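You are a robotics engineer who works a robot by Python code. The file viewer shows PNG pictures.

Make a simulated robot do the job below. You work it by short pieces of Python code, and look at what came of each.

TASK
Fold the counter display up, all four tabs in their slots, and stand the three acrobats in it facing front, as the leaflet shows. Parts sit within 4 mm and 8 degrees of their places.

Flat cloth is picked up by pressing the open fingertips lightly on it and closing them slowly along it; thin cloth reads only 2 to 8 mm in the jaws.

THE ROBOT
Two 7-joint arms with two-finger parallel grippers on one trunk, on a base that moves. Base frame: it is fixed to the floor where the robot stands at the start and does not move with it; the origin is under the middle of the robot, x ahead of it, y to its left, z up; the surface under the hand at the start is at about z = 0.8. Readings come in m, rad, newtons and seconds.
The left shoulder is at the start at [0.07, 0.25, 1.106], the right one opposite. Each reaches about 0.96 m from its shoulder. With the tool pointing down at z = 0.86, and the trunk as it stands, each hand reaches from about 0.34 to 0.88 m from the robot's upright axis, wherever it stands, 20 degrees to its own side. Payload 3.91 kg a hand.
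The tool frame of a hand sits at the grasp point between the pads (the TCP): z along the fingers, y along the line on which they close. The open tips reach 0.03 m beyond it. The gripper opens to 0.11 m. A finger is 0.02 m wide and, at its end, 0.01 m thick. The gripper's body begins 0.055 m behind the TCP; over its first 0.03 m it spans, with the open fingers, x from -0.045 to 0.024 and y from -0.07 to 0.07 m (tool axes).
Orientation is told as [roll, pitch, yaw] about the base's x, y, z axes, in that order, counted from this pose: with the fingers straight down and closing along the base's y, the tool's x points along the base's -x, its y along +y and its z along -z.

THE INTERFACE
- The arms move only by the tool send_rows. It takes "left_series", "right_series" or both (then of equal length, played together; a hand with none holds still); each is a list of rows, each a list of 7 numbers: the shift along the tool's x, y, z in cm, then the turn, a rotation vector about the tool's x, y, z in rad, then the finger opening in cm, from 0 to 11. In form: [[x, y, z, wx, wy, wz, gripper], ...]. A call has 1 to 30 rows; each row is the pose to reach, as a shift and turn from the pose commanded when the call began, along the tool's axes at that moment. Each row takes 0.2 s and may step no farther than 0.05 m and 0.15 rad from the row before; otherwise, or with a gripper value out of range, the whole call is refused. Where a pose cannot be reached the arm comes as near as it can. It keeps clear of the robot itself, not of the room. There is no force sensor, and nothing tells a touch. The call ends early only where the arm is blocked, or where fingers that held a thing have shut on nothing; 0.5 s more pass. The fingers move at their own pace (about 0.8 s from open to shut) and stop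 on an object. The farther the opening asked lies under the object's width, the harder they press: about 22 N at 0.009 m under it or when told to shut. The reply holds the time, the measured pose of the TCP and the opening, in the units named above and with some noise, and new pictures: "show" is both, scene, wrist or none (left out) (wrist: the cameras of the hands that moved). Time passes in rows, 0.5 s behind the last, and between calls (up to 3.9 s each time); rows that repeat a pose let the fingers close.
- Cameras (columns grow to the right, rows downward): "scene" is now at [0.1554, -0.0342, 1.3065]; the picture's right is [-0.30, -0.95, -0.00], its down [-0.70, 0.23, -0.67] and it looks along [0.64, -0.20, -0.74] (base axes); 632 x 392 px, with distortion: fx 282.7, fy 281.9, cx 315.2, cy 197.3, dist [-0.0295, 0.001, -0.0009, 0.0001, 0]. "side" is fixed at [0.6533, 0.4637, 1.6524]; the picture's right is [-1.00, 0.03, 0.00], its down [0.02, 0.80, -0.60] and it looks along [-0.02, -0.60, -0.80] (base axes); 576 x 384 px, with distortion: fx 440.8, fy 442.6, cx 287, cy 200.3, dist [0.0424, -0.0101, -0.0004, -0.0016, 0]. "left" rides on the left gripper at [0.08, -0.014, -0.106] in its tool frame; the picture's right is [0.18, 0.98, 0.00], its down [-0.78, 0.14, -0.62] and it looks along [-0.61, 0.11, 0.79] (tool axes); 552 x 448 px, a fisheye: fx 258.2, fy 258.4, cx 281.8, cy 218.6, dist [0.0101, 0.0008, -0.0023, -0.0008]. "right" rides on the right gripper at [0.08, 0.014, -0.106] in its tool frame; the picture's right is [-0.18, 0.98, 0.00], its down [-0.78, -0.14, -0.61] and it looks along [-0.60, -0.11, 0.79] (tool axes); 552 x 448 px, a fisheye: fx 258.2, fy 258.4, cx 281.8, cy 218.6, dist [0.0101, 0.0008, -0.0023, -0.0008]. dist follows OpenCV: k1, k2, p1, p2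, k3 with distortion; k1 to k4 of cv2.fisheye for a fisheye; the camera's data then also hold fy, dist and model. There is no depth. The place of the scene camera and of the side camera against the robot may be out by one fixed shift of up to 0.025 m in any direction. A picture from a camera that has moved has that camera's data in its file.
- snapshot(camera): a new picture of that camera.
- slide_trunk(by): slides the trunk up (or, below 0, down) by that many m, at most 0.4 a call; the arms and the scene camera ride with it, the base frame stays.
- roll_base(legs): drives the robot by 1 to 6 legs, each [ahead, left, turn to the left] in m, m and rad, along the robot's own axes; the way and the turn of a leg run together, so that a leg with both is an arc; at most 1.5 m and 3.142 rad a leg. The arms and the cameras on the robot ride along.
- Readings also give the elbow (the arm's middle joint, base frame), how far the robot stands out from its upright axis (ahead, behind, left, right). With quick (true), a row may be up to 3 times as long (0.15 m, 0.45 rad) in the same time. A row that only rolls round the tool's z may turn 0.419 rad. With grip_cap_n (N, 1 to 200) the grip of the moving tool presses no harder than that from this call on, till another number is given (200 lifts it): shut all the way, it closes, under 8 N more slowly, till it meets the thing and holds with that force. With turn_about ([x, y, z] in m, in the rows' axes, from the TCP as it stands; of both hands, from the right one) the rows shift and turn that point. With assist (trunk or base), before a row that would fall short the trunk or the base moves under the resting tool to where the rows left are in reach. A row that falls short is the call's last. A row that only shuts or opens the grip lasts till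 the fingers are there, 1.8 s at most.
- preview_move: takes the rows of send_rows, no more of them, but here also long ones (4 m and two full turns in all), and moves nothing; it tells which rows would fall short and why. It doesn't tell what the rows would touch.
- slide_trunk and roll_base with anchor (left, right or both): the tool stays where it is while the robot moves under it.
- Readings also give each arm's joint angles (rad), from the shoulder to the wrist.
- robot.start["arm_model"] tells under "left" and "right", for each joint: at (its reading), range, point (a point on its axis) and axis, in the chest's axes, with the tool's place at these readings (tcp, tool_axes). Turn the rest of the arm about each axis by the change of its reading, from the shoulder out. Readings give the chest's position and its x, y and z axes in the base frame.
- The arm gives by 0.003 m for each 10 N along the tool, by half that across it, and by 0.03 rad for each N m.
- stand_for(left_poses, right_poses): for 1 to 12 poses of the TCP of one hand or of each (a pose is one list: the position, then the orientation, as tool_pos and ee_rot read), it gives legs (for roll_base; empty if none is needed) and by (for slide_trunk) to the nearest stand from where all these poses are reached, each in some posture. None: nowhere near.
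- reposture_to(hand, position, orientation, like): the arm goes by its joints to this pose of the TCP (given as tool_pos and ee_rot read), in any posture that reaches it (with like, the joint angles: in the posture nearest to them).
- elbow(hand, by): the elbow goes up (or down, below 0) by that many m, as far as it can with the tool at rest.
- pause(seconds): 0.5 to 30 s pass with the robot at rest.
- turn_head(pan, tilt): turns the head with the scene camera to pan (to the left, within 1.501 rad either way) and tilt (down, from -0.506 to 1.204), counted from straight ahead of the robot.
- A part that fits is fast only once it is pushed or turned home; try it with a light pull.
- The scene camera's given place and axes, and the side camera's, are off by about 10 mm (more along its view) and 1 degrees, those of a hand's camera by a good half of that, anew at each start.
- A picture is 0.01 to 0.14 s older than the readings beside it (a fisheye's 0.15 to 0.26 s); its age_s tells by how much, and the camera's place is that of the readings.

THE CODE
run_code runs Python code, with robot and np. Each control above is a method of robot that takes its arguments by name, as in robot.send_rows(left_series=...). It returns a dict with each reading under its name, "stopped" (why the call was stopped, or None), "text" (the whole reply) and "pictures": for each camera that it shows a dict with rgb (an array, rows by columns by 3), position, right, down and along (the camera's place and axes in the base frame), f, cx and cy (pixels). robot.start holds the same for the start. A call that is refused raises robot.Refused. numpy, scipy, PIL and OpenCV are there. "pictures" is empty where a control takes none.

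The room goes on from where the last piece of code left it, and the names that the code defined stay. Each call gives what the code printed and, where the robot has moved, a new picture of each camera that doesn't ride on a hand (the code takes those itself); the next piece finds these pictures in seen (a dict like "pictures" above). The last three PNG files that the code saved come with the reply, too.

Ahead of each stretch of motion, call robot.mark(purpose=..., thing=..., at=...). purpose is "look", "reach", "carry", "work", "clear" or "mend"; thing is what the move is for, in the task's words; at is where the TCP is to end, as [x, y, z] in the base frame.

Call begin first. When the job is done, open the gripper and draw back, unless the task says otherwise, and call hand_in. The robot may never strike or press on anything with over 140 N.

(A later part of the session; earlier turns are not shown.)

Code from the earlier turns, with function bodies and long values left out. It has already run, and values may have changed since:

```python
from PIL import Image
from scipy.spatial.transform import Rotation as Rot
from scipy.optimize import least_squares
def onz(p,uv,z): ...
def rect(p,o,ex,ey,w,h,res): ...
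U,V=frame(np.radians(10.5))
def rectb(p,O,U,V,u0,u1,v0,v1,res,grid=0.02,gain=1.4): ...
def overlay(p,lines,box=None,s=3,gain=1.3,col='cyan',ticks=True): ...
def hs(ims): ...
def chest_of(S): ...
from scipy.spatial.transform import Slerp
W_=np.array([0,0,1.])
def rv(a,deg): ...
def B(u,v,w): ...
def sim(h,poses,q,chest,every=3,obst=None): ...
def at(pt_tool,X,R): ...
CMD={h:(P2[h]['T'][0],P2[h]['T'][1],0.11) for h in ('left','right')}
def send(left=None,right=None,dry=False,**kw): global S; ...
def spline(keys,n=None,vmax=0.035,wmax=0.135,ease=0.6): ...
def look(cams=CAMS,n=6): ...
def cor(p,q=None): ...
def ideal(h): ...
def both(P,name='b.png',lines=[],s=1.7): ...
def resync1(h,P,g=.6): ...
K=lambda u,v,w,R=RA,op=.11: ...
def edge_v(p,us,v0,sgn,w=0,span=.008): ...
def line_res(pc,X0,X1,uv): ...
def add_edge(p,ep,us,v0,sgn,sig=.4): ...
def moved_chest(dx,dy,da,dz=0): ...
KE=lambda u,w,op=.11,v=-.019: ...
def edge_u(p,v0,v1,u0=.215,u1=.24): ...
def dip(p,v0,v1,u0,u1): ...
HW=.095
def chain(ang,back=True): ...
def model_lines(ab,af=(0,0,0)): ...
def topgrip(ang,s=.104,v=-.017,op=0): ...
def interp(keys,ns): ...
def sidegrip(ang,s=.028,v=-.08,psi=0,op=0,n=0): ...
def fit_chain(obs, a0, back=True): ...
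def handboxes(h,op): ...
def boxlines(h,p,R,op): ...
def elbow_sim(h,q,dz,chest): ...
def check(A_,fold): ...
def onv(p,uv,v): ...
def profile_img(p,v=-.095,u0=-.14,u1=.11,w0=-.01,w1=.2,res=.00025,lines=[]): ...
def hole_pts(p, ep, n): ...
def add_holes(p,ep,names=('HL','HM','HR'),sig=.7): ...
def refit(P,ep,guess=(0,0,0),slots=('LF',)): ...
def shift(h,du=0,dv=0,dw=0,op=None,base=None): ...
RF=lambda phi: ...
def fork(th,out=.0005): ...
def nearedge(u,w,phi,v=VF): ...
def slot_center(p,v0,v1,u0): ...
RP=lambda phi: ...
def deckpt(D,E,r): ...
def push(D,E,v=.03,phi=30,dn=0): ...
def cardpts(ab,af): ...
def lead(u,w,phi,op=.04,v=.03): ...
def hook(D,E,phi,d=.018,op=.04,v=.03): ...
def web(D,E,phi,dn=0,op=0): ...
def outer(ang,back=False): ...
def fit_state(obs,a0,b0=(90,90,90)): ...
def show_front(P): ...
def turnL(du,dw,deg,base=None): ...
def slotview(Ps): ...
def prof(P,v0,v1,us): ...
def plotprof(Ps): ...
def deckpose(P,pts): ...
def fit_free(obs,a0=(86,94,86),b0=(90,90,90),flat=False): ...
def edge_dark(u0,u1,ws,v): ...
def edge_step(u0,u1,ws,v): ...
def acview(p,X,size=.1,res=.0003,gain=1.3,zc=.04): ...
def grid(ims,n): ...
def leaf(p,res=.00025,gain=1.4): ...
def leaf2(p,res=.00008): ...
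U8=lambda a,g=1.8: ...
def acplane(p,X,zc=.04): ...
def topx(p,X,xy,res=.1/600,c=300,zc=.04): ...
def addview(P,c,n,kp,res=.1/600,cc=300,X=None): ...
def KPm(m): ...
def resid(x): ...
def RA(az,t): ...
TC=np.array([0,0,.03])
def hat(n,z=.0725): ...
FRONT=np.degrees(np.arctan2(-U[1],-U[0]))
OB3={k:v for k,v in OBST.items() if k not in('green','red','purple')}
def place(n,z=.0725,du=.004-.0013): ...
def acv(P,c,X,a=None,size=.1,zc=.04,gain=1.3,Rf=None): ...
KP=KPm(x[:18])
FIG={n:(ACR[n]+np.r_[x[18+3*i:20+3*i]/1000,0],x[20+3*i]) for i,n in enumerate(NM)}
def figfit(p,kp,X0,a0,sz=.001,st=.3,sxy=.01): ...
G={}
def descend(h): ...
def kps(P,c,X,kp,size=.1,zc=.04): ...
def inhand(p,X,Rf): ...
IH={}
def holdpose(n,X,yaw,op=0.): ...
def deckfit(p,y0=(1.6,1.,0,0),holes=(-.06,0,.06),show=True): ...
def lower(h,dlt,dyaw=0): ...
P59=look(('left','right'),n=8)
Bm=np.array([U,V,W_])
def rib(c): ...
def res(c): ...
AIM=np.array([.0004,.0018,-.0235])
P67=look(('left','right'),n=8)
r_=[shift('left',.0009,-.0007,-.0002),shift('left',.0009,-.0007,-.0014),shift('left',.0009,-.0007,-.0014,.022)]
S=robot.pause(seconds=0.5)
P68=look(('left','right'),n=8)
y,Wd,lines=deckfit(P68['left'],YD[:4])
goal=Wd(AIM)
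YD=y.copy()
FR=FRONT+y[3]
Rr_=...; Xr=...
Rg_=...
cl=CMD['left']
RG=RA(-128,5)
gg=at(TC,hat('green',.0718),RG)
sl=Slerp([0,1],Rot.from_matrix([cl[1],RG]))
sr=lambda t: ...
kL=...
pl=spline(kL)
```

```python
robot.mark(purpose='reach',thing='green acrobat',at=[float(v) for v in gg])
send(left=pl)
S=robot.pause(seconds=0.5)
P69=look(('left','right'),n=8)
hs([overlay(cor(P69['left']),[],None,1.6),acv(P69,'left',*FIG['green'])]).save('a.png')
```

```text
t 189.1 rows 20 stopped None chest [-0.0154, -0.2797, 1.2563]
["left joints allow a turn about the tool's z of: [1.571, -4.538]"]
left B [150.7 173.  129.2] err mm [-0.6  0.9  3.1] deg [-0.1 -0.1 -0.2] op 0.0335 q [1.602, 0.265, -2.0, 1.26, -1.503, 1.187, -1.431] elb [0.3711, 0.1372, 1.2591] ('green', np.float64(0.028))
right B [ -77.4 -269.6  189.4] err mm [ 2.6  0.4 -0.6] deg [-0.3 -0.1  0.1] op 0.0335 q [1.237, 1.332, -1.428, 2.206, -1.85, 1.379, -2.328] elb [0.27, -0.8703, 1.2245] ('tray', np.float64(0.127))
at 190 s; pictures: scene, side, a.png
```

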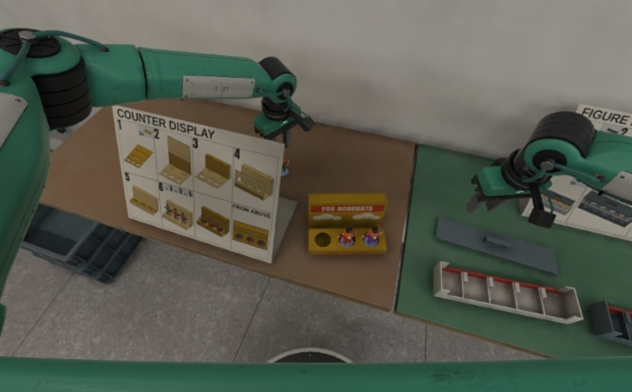

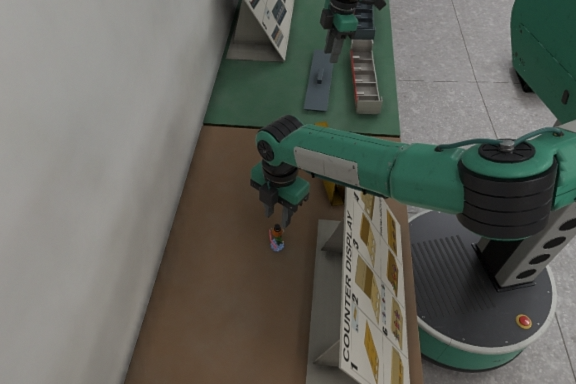

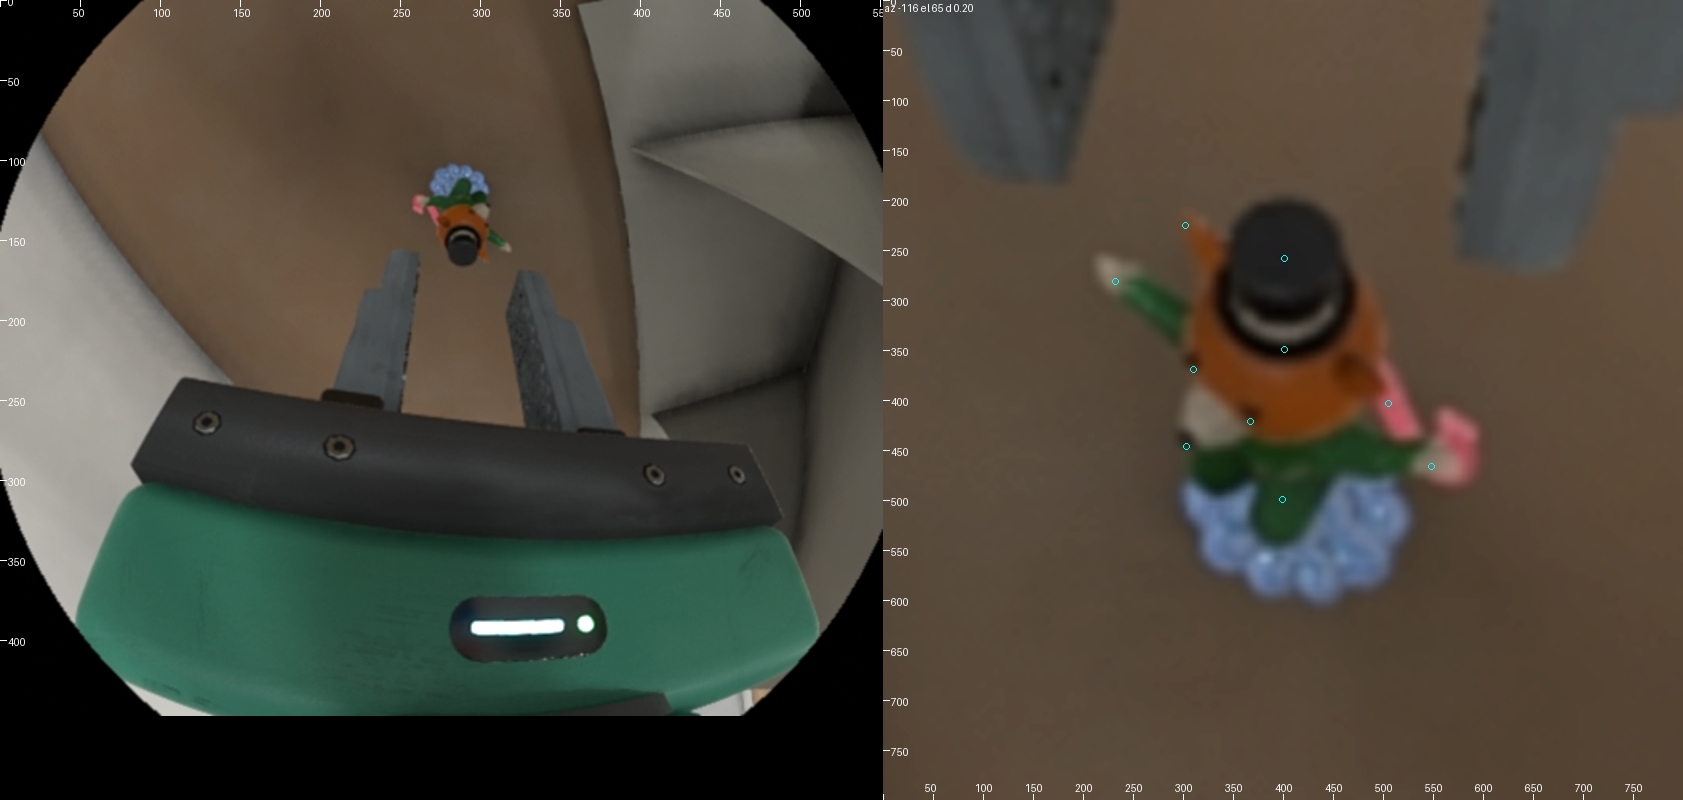

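```python
Xg,Rg_=figfit(P69['left'],kps(P69,'left',FIG['green'][0],dict(H=(403,250),N=(304,439),eR=(310,361),eL=(368,413),aR=(304,214),aL=(504,393),hR=(233,273),hL=(551,461),c=(403,342))),*FIG['green'],sxy=.0015,st=.2)
p,R=cor(P69['left'])['T'];dlt=Xg+Rg_@np.r_[KP['H'][:2],.0718]-(p+R@TC)+V*.0006;print(np.round(dlt*1000,1))
G['left']=(CMD['left'][0]+dlt,CMD['left'][1])
sim('left',descend('left'),S['left_joint angles'],chest_of(S),9,OB3)
robot.mark(purpose='reach',thing='green acrobat',at=[float(v) for v in G['left'][0]])
send(left=descend('left'))
P70=look(('left',),n=8)
acv(P70,'left',Xg,Rf=Rg_).save('a.png')
```

```text
d [0.4 0.5 0.7] yaw -161.3 tilt [-0.  0.] sd [0.3 0.4 0.7 0.4 0.2 0.2] rms 0.46
[  0.3  -0.2 -28.9]
0 [ 0.647 -0.076  0.92 ] [ 1.58  0.25 -2.    1.22 -1.5   1.18 -1.44] err 0.00 elb [0.37 0.13 1.25] ('leaflet', np.float64(0.04))
4 [ 0.647 -0.076  0.899] [ 1.55  0.24 -2.01  1.2  -1.52  1.15 -1.45] err 0.00 elb [0.38 0.13 1.24] ('leaflet', np.float64(0.024))
t 191.7 rows 5 stopped None chest [-0.0153, -0.2798, 1.2563]
["left joints allow a turn about the tool's z of: [1.571, -4.363]"]
left B [152.6 173.4  97.8] err mm [1.1 1.5 0.6] deg [-0.  -0.1 -0. ] op 0.0119 q [1.553, 0.251, -2.011, 1.22, -1.524, 1.154, -1.44] elb [0.373, 0.1336, 1.2411] ('green', np.float64(0.005))
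right B [ -77.3 -269.7  189.4] err mm [ 2.7  0.3 -0.6] deg [-0.3 -0.1  0.1] op 0.0335 q [1.237, 1.332, -1.428, 2.206, -1.85, 1.379, -2.328] elb [0.27, -0.8703, 1.2245] ('tray', np.float64(0.127))
at 192 s; pictures: scene, side, a.png
```

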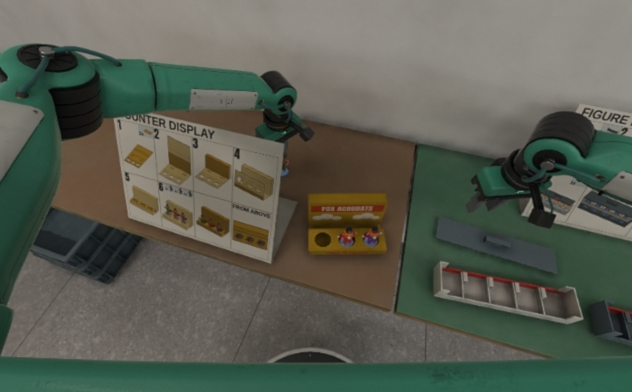

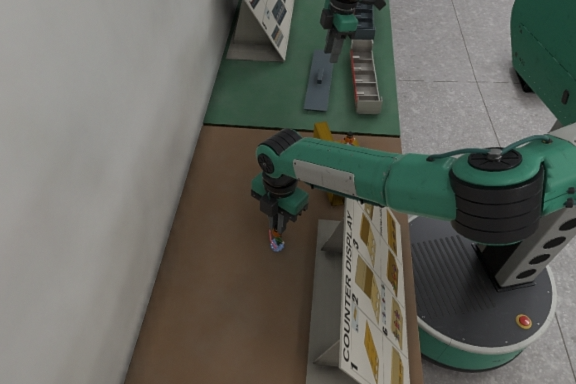

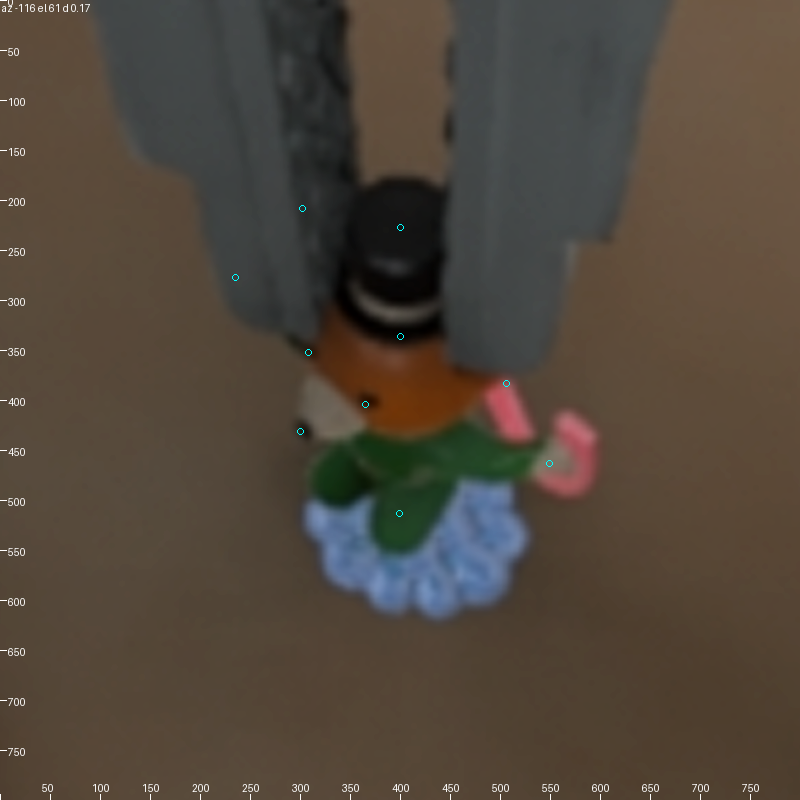

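```python
Xg,Rg_=figfit(P70['left'],kps(P70,'left',Xg,dict(H=(402,226),N=(303,430),eR=(311,351),eL=(368,402),hL=(552,463))),Xg,-161.3,sxy=.0015,st=.2,sz=.0005)
IH['green']=inhand(P70['left'],Xg,Rg_);print(IH['green'][0])
cl=CMD['left'];a0=-161.3;AG=AIM+[0,.06,0];tgt=Wd(AG)
ks=[cl,(cl[0]+W_*.03,cl[1],0.,2.),holdpose('green',B(.15,.13,.10),a0-1),holdpose('green',B(.09,.045,.135),a0-3),holdpose('green',B(-.025,.03,.135),a0-6),holdpose('green',tgt+W_*.112+U*.003-V*.002,FR),holdpose('green',tgt+W_*.06,FR),(*holdpose('green',tgt+W_*.034,FR),1.8)]
pl=spline(ks,vmax=.031);print(len(pl));ql=sim('left',pl,S['left_joint angles'],chest_of(S),2,OB3)
robot.mark(purpose='carry',thing='green acrobat',at=[float(v) for v in holdpose('green',tgt,FR)[0]])
send(left=pl)
S=robot.pause(seconds=0.5)
P71=look(('left','right'),n=8)
y,Wd,lines=deckfit(P71['left'],YD[:4]);goal=Wd(AG)
pt,Rt=cor(P71['left'])['T'];print('fig - goal',np.round(Bm@(pt+Rt@IH['green'][0]-goal)*1000,1),np.degrees(Rot.from_matrix(Rt@IH['green'][1]@rv(W_,FRONT+y[3]).T).as_rotvec()))
hs([overlay(cor(P71['left']),lines,None,1.8),acv(P71,'left',pt+Rt@IH['green'][0],Rf=Rt@IH['green'][1])]).save('a.png')
```

```text
d [0.4 0.  0. ] yaw -161.6 tilt [-0. -0.] sd [0.3 0.3 0.4 0.6 0.2 0.2] rms 0.29
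[ 0.0055 -0.0002  0.0991]
20
0 [ 0.647 -0.076  0.903] [ 1.55  0.24 -2.01  1.2  -1.52  1.16 -1.44] err 0.00 elb [0.38 0.13 1.24] ('leaflet', np.float64(0.027))
2 [ 0.647 -0.076  0.931] [ 1.59  0.25 -1.99  1.23 -1.5   1.19 -1.44] err 0.00 elb [0.37 0.13 1.26] ('leaflet', np.float64(0.048))
4 [ 0.65  -0.105  0.985] [ 1.66  0.22 -1.96  1.25 -1.45  1.27 -1.42] err 0.00 elb [0.38 0.12 1.29] ('leaflet', np.float64(0.069))
6 [ 0.645 -0.152  1.018] [ 1.7   0.15 -1.93  1.25 -1.42  1.32 -1.38] err 0.00 elb [0.39 0.09 1.3 ] ('leaflet', np.float64(0.072))
8 [ 0.615 -0.207  1.035] [ 1.74  0.09 -1.91  1.32 -1.41  1.33 -1.27] err 0.00 elb [0.39 0.07 1.32] ('leaflet', np.float64(0.074))
10 [ 0.567 -0.23   1.036] [ 1.76  0.1  -1.9   1.48 -1.43  1.32 -1.15] err 0.00 elb [0.39 0.07 1.33] ('leaflet', np.float64(0.058))
12 [ 0.506 -0.247  1.036] [ 1.79  0.11 -1.9   1.67 -1.45  1.3  -1.  ] err 0.00 elb [0.38 0.08 1.34] ('leaflet', np.float64(0.073))
14 [ 0.446 -0.235  1.021] [ 1.8   0.16 -1.93  1.87 -1.51  1.26 -0.86] err 0.00 elb [0.38 0.1  1.34] ('leaflet', np.float64(0.08))
16 [ 0.435 -0.23   0.968] [ 1.73  0.15 -2.    1.89 -1.61  1.2  -0.82] err 0.00 elb [0.38 0.09 1.31] ('display', np.float64(0.057))
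18 [ 0.435 -0.23   0.938] [ 1.68  0.13 -2.04  1.86 -1.66  1.17 -0.81] err 0.00 elb [0.39 0.09 1.29] ('display', np.float64(0.043))
19 [ 0.435 -0.23   0.935] [ 1.68  0.13 -2.04  1.86 -1.67  1.16 -0.81] err 0.00 elb [0.39 0.09 1.29] ('display', np.float64(0.043))
t 196.1 rows 20 stopped None chest [-0.0156, -0.2796, 1.2546]
["left joints allow a turn about the tool's z of: [2.094, -3.84]"]
left B [-85.4  58.7 132.6] err mm [-1.2  1.3 -0.4] deg [ 0.1 -0.3  0.2] op 0.0119 q [1.7, 0.133, -2.051, 1.88, -1.663, 1.154, -0.787] elb [0.3875, 0.089, 1.2917] ('display', np.float64(0.042))
right B [ -77.4 -269.5  189.5] err mm [ 2.6  0.5 -0.5] deg [-0.3 -0.1  0.1] op 0.0335 q [1.243, 1.33, -1.424, 2.206, -1.845, 1.384, -2.328] elb [0.2716, -0.8708, 1.2205] ('tray', np.float64(0.129))
deck [ 4.58 -2.98 -0.7   1.14 -0.29] n 40 rms 0.13
fig - goal [-0.6  2.1 34. ] [ 0.1305 -0.2558  0.2485]
at 197 s; pictures: scene, side, a.png
```

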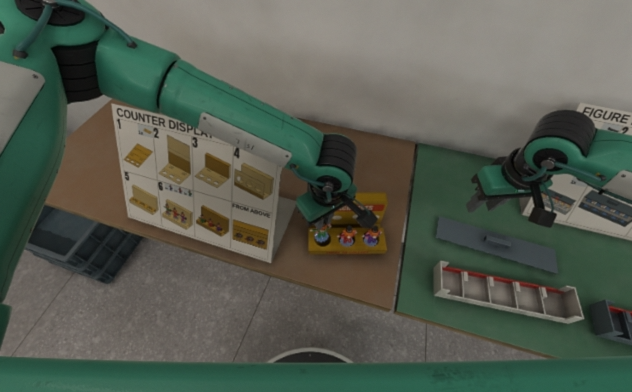

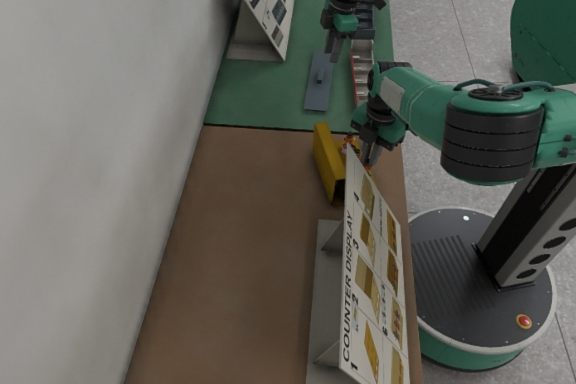

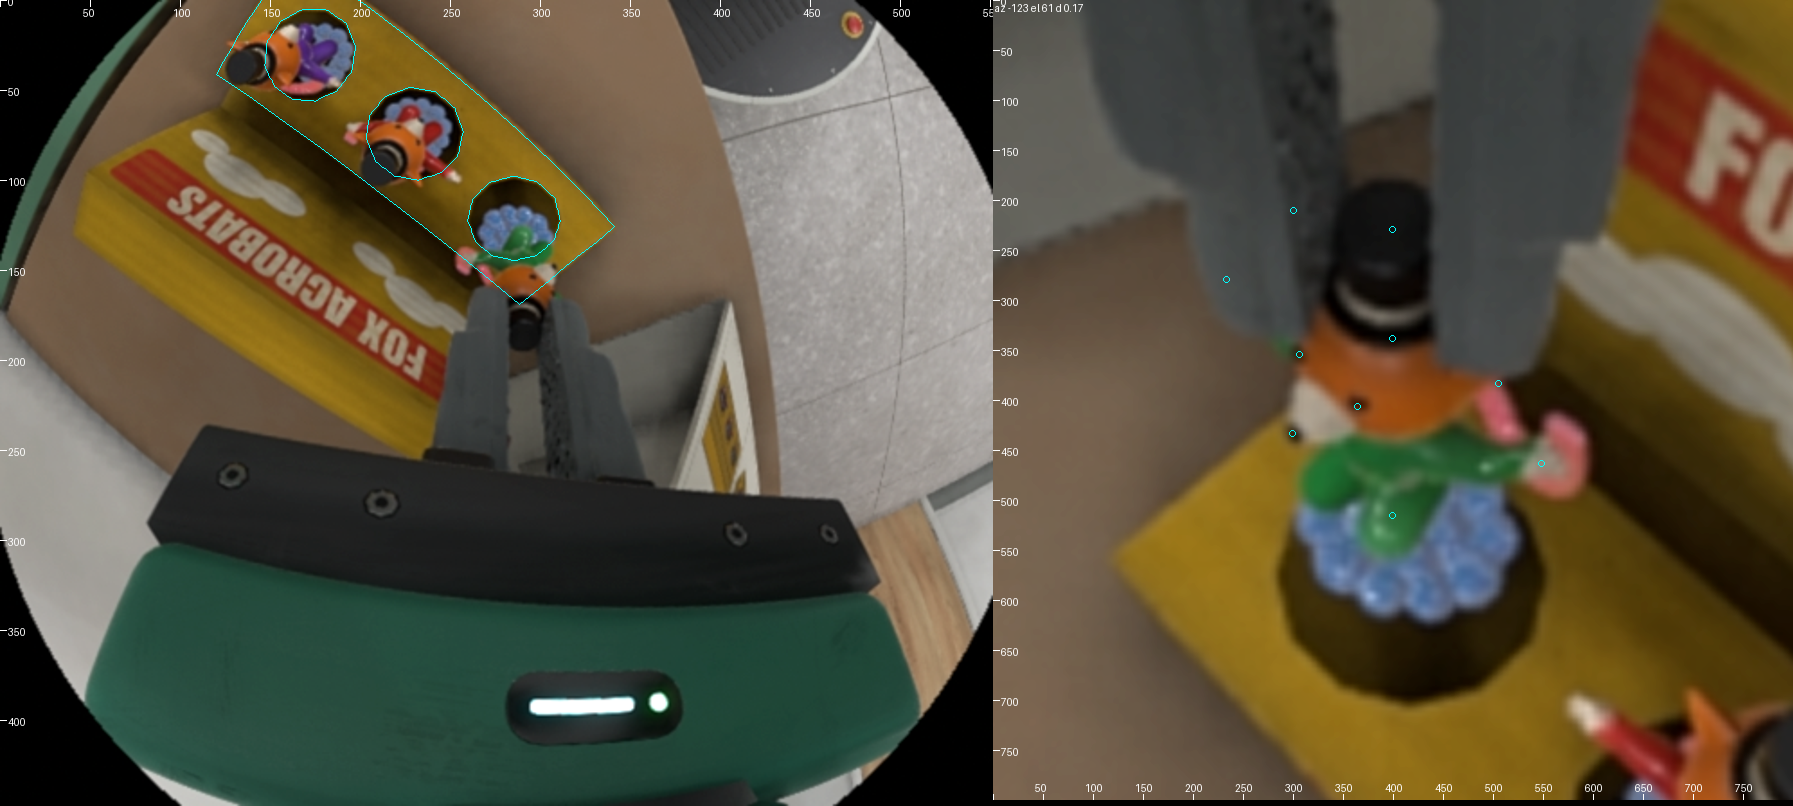

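```python
r_=lower('left',-U*.0005-V*.0014-W_*.031)
robot.mark(purpose='carry',thing='green acrobat',at=[float(v) for v in r_[-1][0]-W_*.004])
send(left=r_)
S=robot.pause(seconds=0.5)
P72=look(('left','right'),n=8)
y,Wd,lines=deckfit(P72['left'],YD[:4]);goal=Wd(AG)
pt,Rt=cor(P72['left'])['T'];print('fig - goal',np.round(Bm@(pt+Rt@IH['green'][0]-goal)*1000,1),np.degrees(Rot.from_matrix(Rt@IH['green'][1]@rv(W_,FRONT+y[3]).T).as_rotvec()))
hs([overlay(cor(P72['left']),lines,(100,0,360,210),4),acv(P72,'left',pt+Rt@IH['green'][0],Rf=Rt@IH['green'][1])]).save('a.png')
```

```text
t 198.1 rows 6 stopped None chest [-0.0155, -0.2796, 1.2546]
["left joints allow a turn about the tool's z of: [2.094, -3.84]"]
left B [-86.3  57.5 100.8] err mm [-1.6  1.5 -1.2] deg [ 0.2 -0.1  0.2] op 0.0119 q [1.648, 0.113, -2.084, 1.845, -1.716, 1.127, -0.777] elb [0.3894, 0.083, 1.2766] ('display', np.float64(0.04))
right B [ -77.4 -269.4  189.5] err mm [ 2.6  0.6 -0.5] deg [-0.3 -0.1  0.1] op 0.0335 q [1.243, 1.33, -1.424, 2.206, -1.845, 1.384, -2.328] elb [0.2716, -0.8708, 1.2205] ('tray', np.float64(0.129))
deck [ 4.5  -3.    0.15  1.18 -0.18] n 31 rms 0.11
fig - goal [-0.8  0.1  2.4] [ 0.1477 -0.1994  0.2238]
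at 199 s; pictures: scene, side, a.png
```

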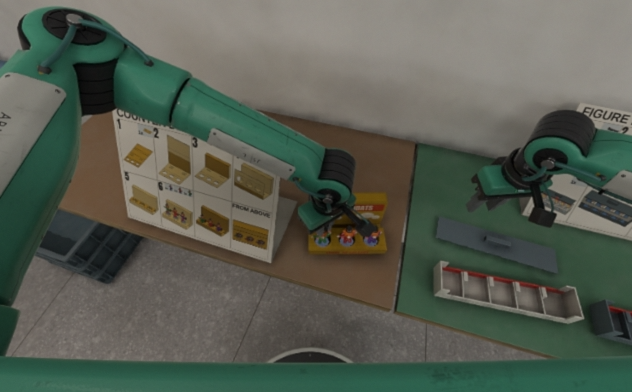

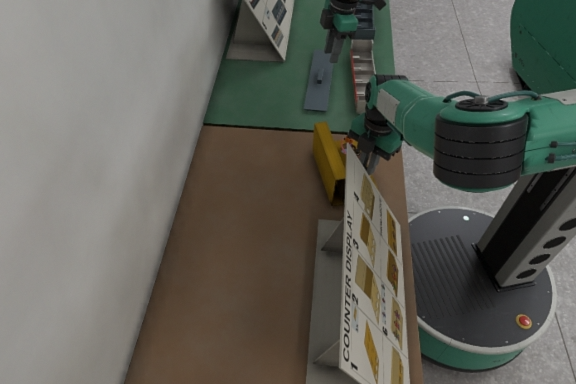

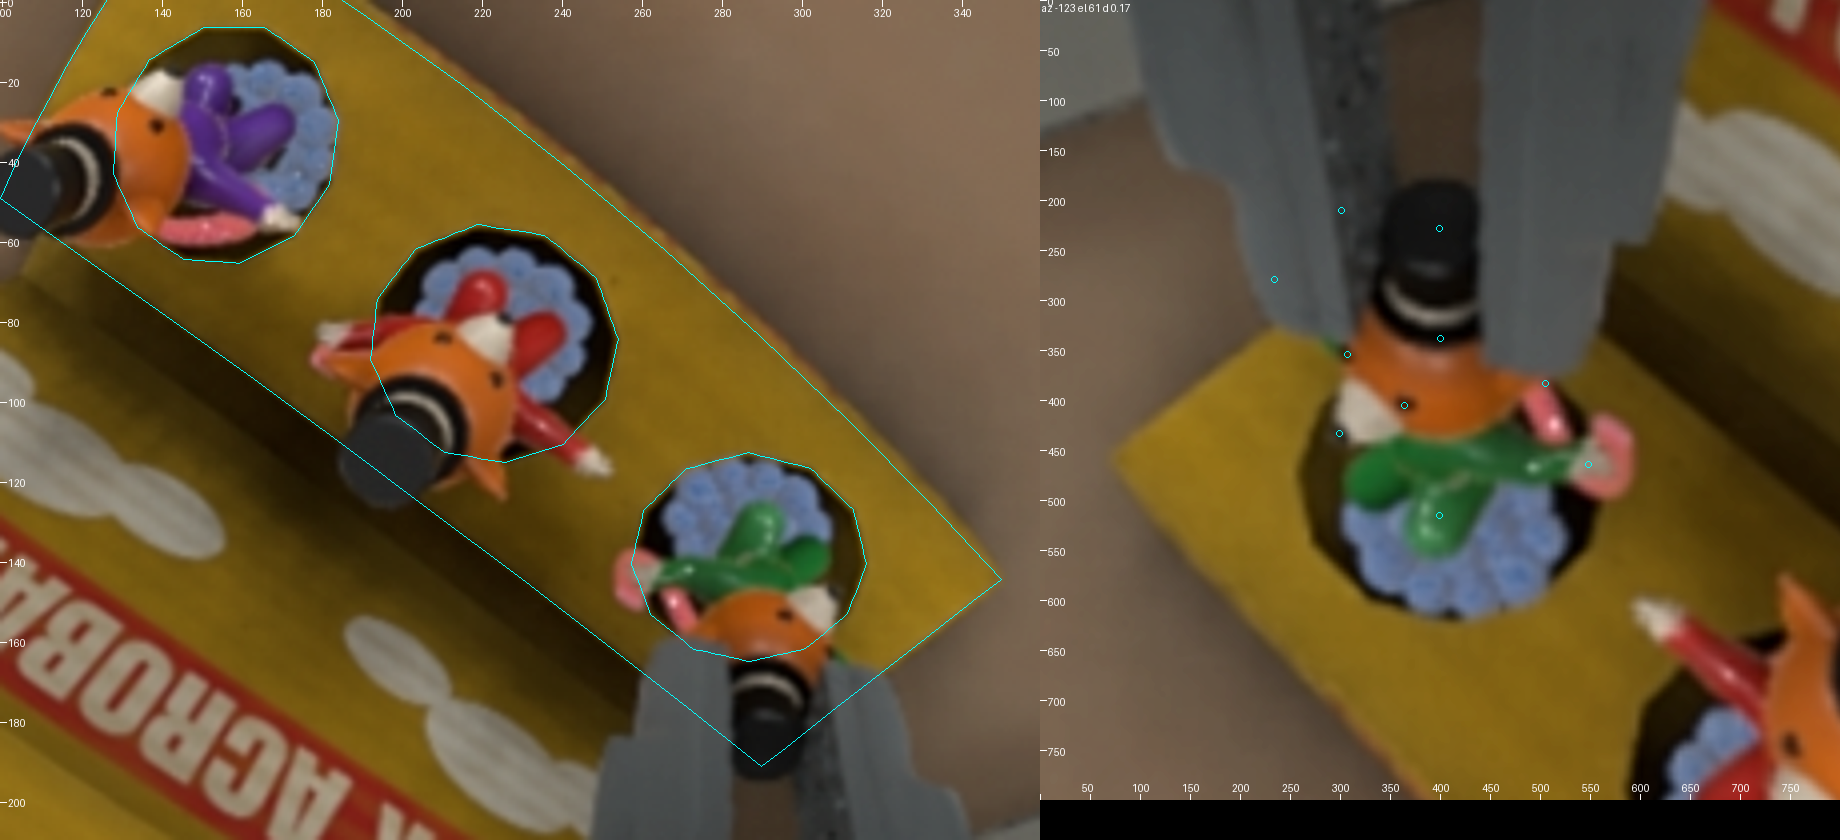

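```python
r_=[shift('left',0,.0002,-.0015),shift('left',0,.0003,-.0027),shift('left',0,.0003,-.0027,.022)]
robot.mark(purpose='carry',thing='green acrobat',at=[float(v) for v in r_[-1][0]])
send(left=r_)
S=robot.pause(seconds=0.5)
P73=look(('left','right'),n=8)
y,Wd,lines=deckfit(P73['left'],YD[:4]);goal=Wd(AG);FR=FRONT+y[3]
hs([acv(P73,'left',goal,FR),acv(P73,'right',goal,FR)]).save('a.png')
hs([acv(P73,'left',Wd(AIM),FR),acv(P73,'left',Wd(AIM-[0,.06,0]),FR)]).save('b.png')
```

```text
t 199.5 rows 3 stopped None chest [-0.0156, -0.2797, 1.2546]
["left joints allow a turn about the tool's z of: [2.094, -3.84]"]
left B [-86.9  56.9  99.2] err mm [-2.2  0.6 -0.1] deg [ 0.1 -0.2 -0.3] op 0.0216 q [1.646, 0.112, -2.086, 1.847, -1.717, 1.126, -0.782] elb [0.3865, 0.0786, 1.2755] ('display', np.float64(0.039))
right B [ -77.4 -269.5  189.5] err mm [ 2.6  0.5 -0.5] deg [-0.3 -0.1  0.1] op 0.0335 q [1.243, 1.33, -1.424, 2.206, -1.845, 1.384, -2.328] elb [0.2716, -0.8708, 1.2205] ('tray', np.float64(0.129))
deck [ 4.43 -2.89 -0.59  1.19 -0.24] n 33 rms 0.18
at 200 s; pictures: scene, side, a.png, b.png
```

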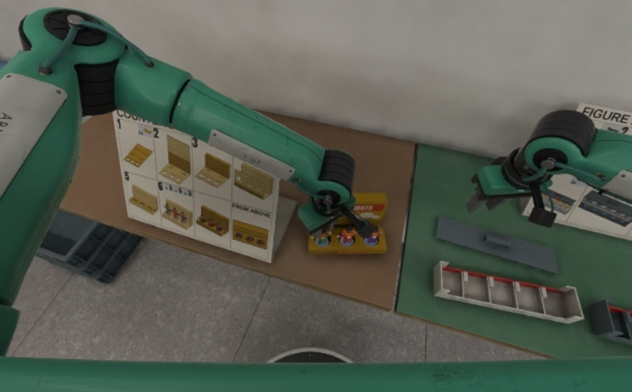

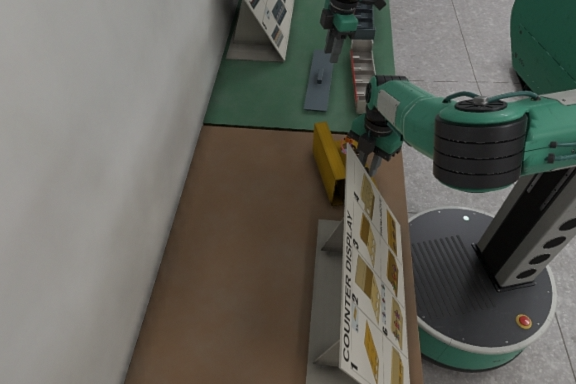

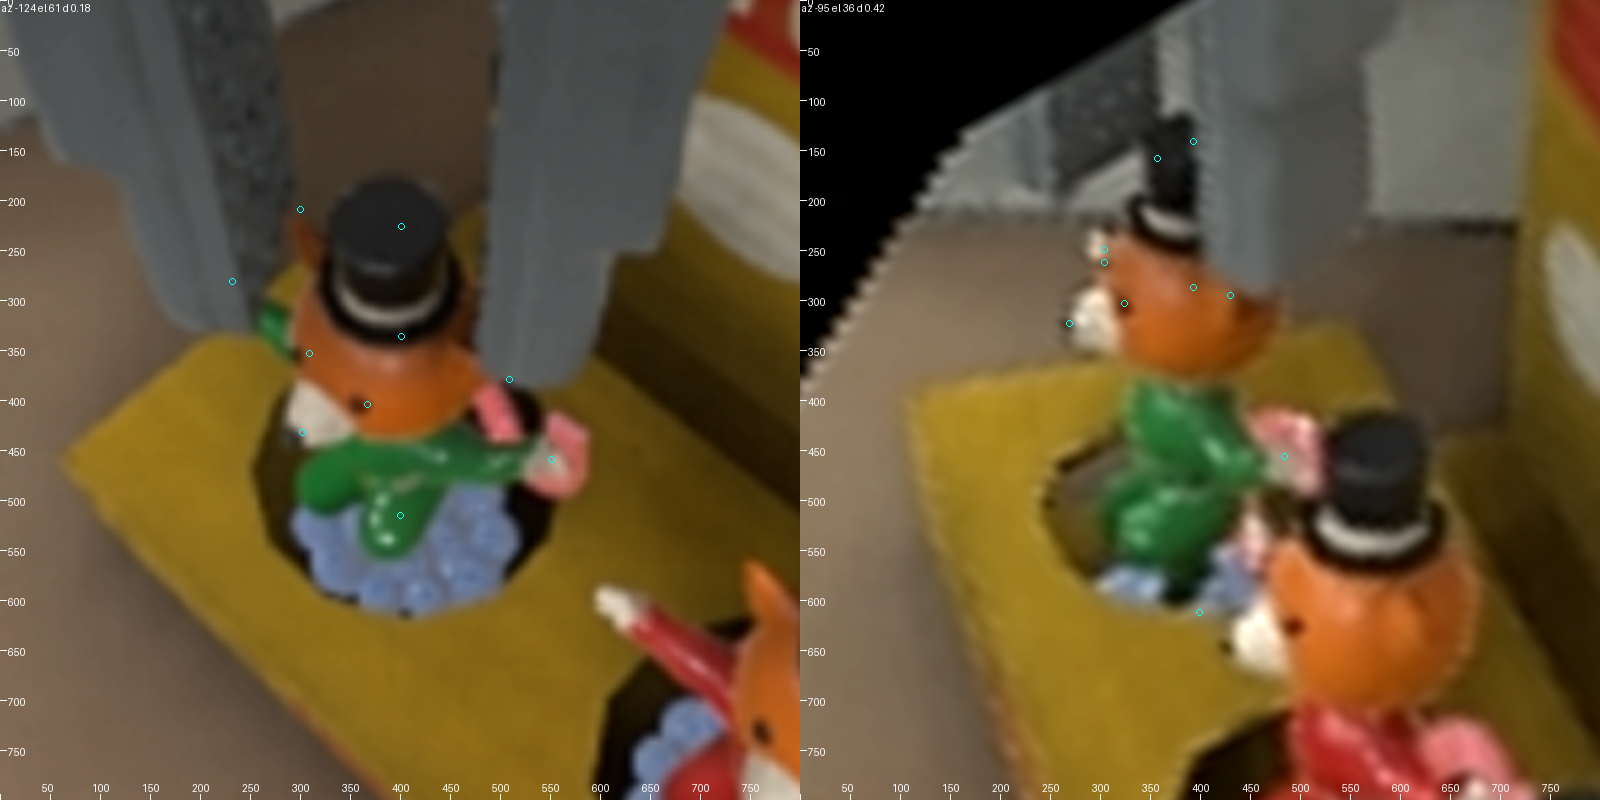

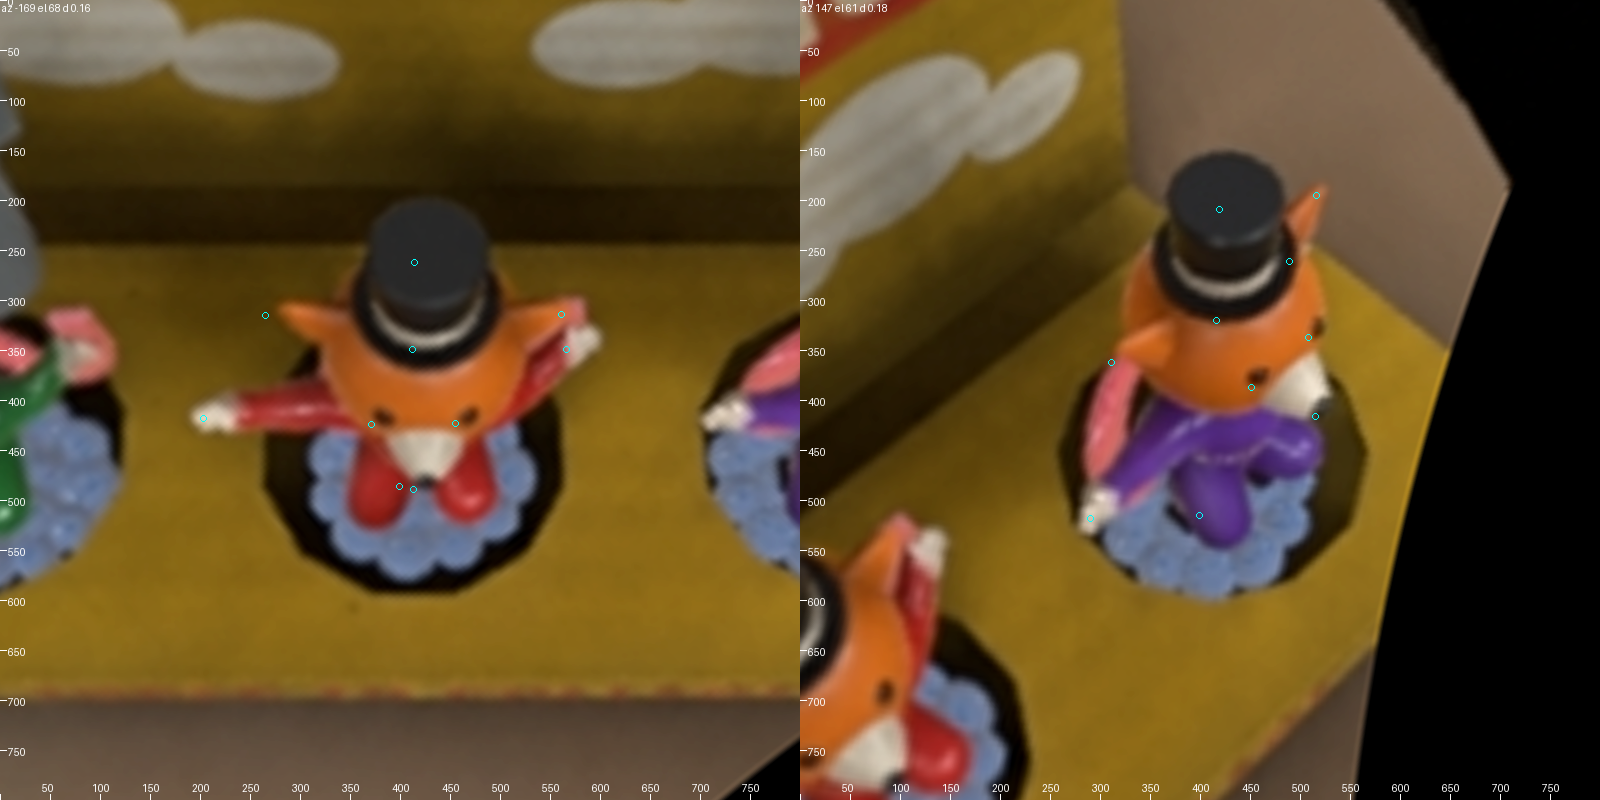

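```python
p=P73['left']
dat={'green':(.06,dict(H=(388,225),N=(291,436),eR=(297,354),eL=(357,405),hL=(545,461)),[(291,522),(313,575),(490,590),(519,540),(506,492)]),
'red':(0,dict(H=(428,253),N=(425,483),eR=(383,417),eL=(468,416),aR=(277,304),aL=(576,305),hR=(216,415),hL=(582,343)),[(308,445),(308,500),(345,557),(405,579),(470,566),(516,533),(535,475),(520,428)]),
'purple':(-.06,dict(H=(426,199),N=(524,406),eR=(459,377),eL=(517,327),aR=(317,350),aL=(526,184),hR=(298,507)),[(303,530),(355,580),(408,593),(470,573),(509,520)])}
Rz=rv(W_,y[3]);Bd=Bm@Rz.T
for n,(v,kp,rim) in dat.items():
    X0=Wd(AIM+[0,v,0]);X,R=figfit(p,kps(P73,'left',X0,kp),X0,FR,sxy=.005,st=1.,sz=.0003)
    hc=Wd([0,v,-.0235]);pts=np.array([topx(p,X0,q,.1/800,400) for q in rim]);Q=(onz(cor(p),pts,hc[2]+.0045)-hc)@Bd.T*1000
    o=least_squares(lambda c:np.r_[np.hypot(*(Q[:,:2]-c[:2]).T)-c[2],(c[2]-17.2)*2],[0,0,17])
    print(n,'model origin - hole',np.round(Bd@(X-hc)*1000,1),'base centre - hole',np.round(o.x,1),'yaw err',round(np.degrees(np.arctan2(R[1,0],R[0,0]))-FR,1))
im=rectb(cor(p),Wd([.085,0,-.0235]),Rz@U,Rz@V,-.13,-.01,-.11,.11,.00013,.01,2.2);Image.fromarray(im).save('a.png')
```

```text
d [-1.  -0.3  0.1] yaw -168.6 tilt [-0.8 -0.2] sd [0.7 0.7 0.3 0.8 0.6 0.6] rms 0.49
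green model origin - hole [-0.6  1.6  0.1] base centre - hole [ 1.1  1.6 16.8] yaw err 0.1
d [ 0.6 -2.1  0.3] yaw -169.0 tilt [-0.8  0.4] sd [0.5 0.4 0.3 0.4 0.4 0.4] rms 0.71
red model origin - hole [ 0.6 -0.3  0.3] base centre - hole [ 3.5 -1.  17.2] yaw err -0.3
d [ 0.2 -2.1  0.1] yaw -169.4 tilt [-0.6  0.4] sd [0.7 0.7 0.3 0.5 0.6 0.6] rms 0.4
purple model origin - hole [ 0.2 -0.3  0.1] base centre - hole [ 4.1 -2.6 17.1] yaw err -0.7
at 200 s; pictures: a.png
```

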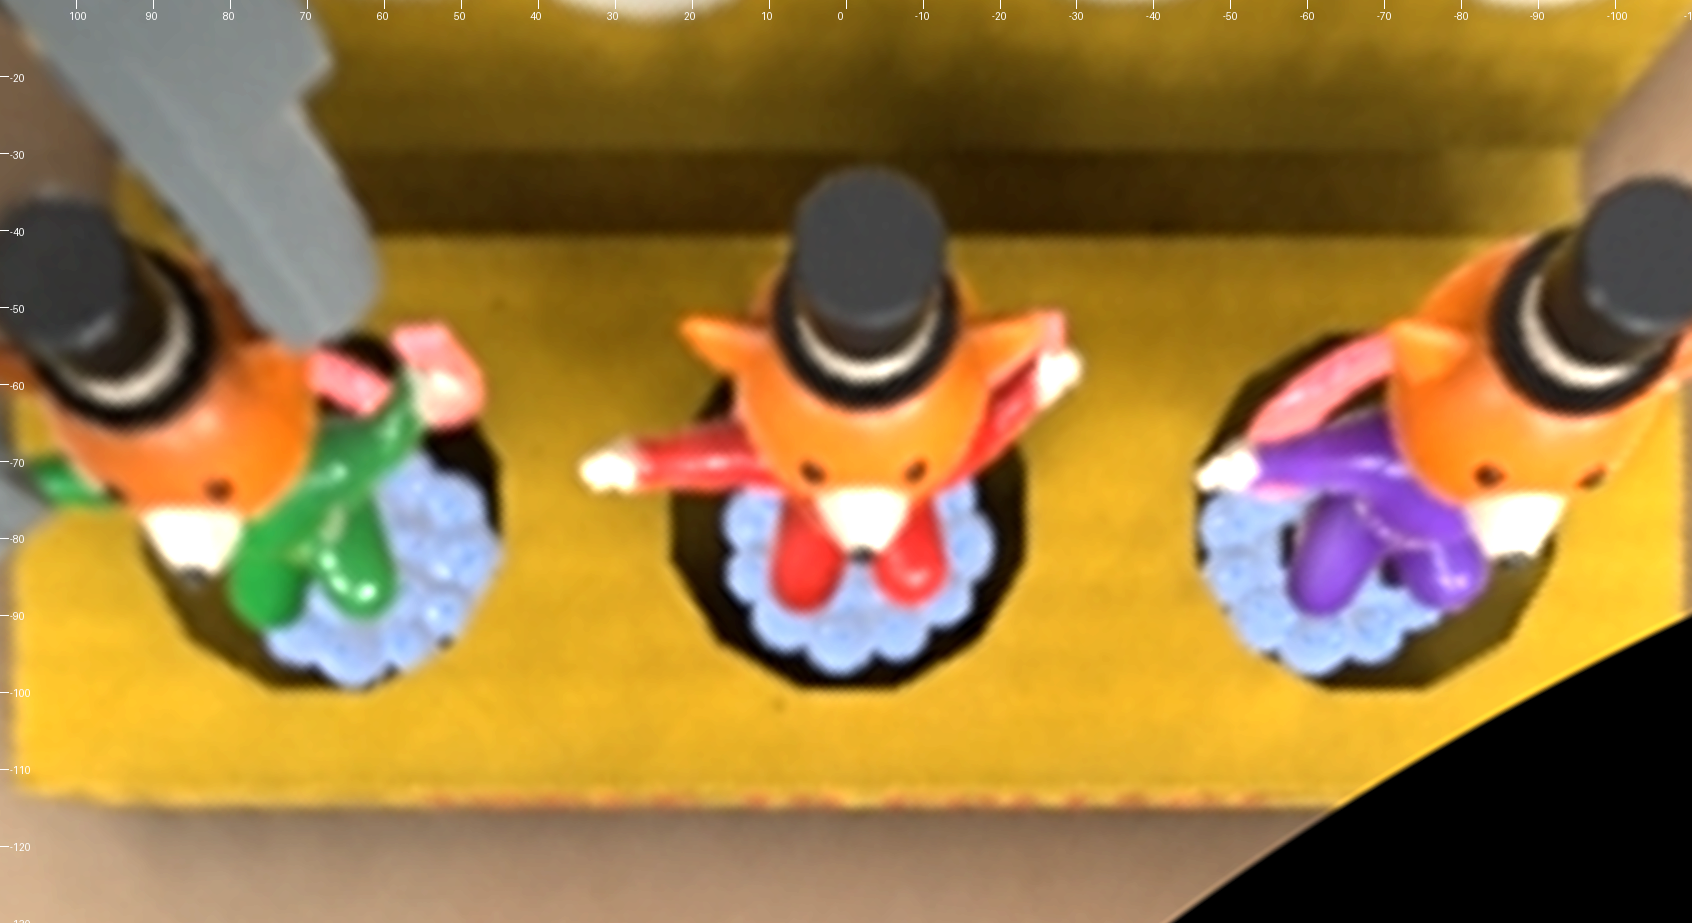

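```python
cl=CMD['left']
kL=[cl,(cl[0]+W_*.03,cl[1],.03,2.2),(B(-.105,.045,.185),cl[1],.06),(B(-.16,.035,.24),RA(-145,8),.08)]
pl=spline(kL);sim('left',pl,S['left_joint angles'],chest_of(S),2,OB3)
robot.mark(purpose='clear',thing='green acrobat',at=[float(v) for v in kL[-1][0]])
send(left=pl)
S=robot.pause(seconds=1.0)
P74=look(n=10)
y,Wd,lines=deckfit(P74['left'],YD[:4]);FR=FRONT+y[3]
hs([overlay(cor(P74['left']),[],None,1.6),overlay(cor(P74['right']),[],(400,40,552,220),4),overlay(cor(P74['scene']),[],(295,180,400,270),5)]).save('a.png')
hs([acv(P74,'left',Wd(AIM+[0,v,0]),FR).resize((600,600)) for v in (.06,0,-.06)]).save('b.png')
Rz=rv(W_,y[3]);im=rect(cor(P74['right']),Wd([-.045,-HW,.09]),Rz@U,-W_,.145,.125,.00012);Image.fromarray(np.clip(im*1.7,0,255).astype(np.uint8)).save('c.png')
```

```text
0 [ 0.435 -0.231  0.903] [ 1.64  0.11 -2.08  1.83 -1.71  1.13 -0.79] err 0.00 elb [0.39 0.08 1.27] ('display', np.float64(0.036))
2 [ 0.435 -0.231  0.924] [ 1.67  0.12 -2.06  1.85 -1.68  1.15 -0.8 ] err 0.00 elb [0.39 0.08 1.29] ('display', np.float64(0.035))
4 [ 0.423 -0.242  0.973] [ 1.75  0.12 -1.99  1.91 -1.6   1.2  -0.78] err 0.00 elb [0.39 0.08 1.32] ('display', np.float64(0.06))
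6 [ 0.392 -0.256  1.019] [ 1.83  0.1  -1.92  2.   -1.55  1.25 -0.77] err 0.00 elb [0.38 0.07 1.35] ('display', np.float64(0.114))
8 [ 0.364 -0.265  1.042] [ 1.87  0.07 -1.88  2.07 -1.53  1.28 -0.76] err 0.00 elb [0.38 0.06 1.37] ('leaflet', np.float64(0.147))
t 202.4 rows 9 stopped None chest [-0.0163, -0.2803, 1.2564]
["left joints allow a turn about the tool's z of: [2.094, -3.665]"]
left B [-160.4   35.5  239.7] err mm [-0.4  0.5 -0.3] deg [ 0.1 -0.3 -0.3] op 0.0809 q [1.871, 0.077, -1.881, 2.082, -1.545, 1.283, -0.752] elb [0.3769, 0.0607, 1.3691] ('leaflet', np.float64(0.149))
right B [ -77.1 -269.3  189.5] err mm [ 2.9  0.7 -0.5] deg [-0.3 -0.1  0.1] op 0.0335 q [1.237, 1.328, -1.428, 2.204, -1.85, 1.381, -2.328] elb [0.2734, -0.868, 1.2226] ('tray', np.float64(0.127))
deck [ 5.8  -3.53 -0.55  1.15 -0.27] n 36 rms 0.15
at 203 s; pictures: scene, side, b.png, c.png
```

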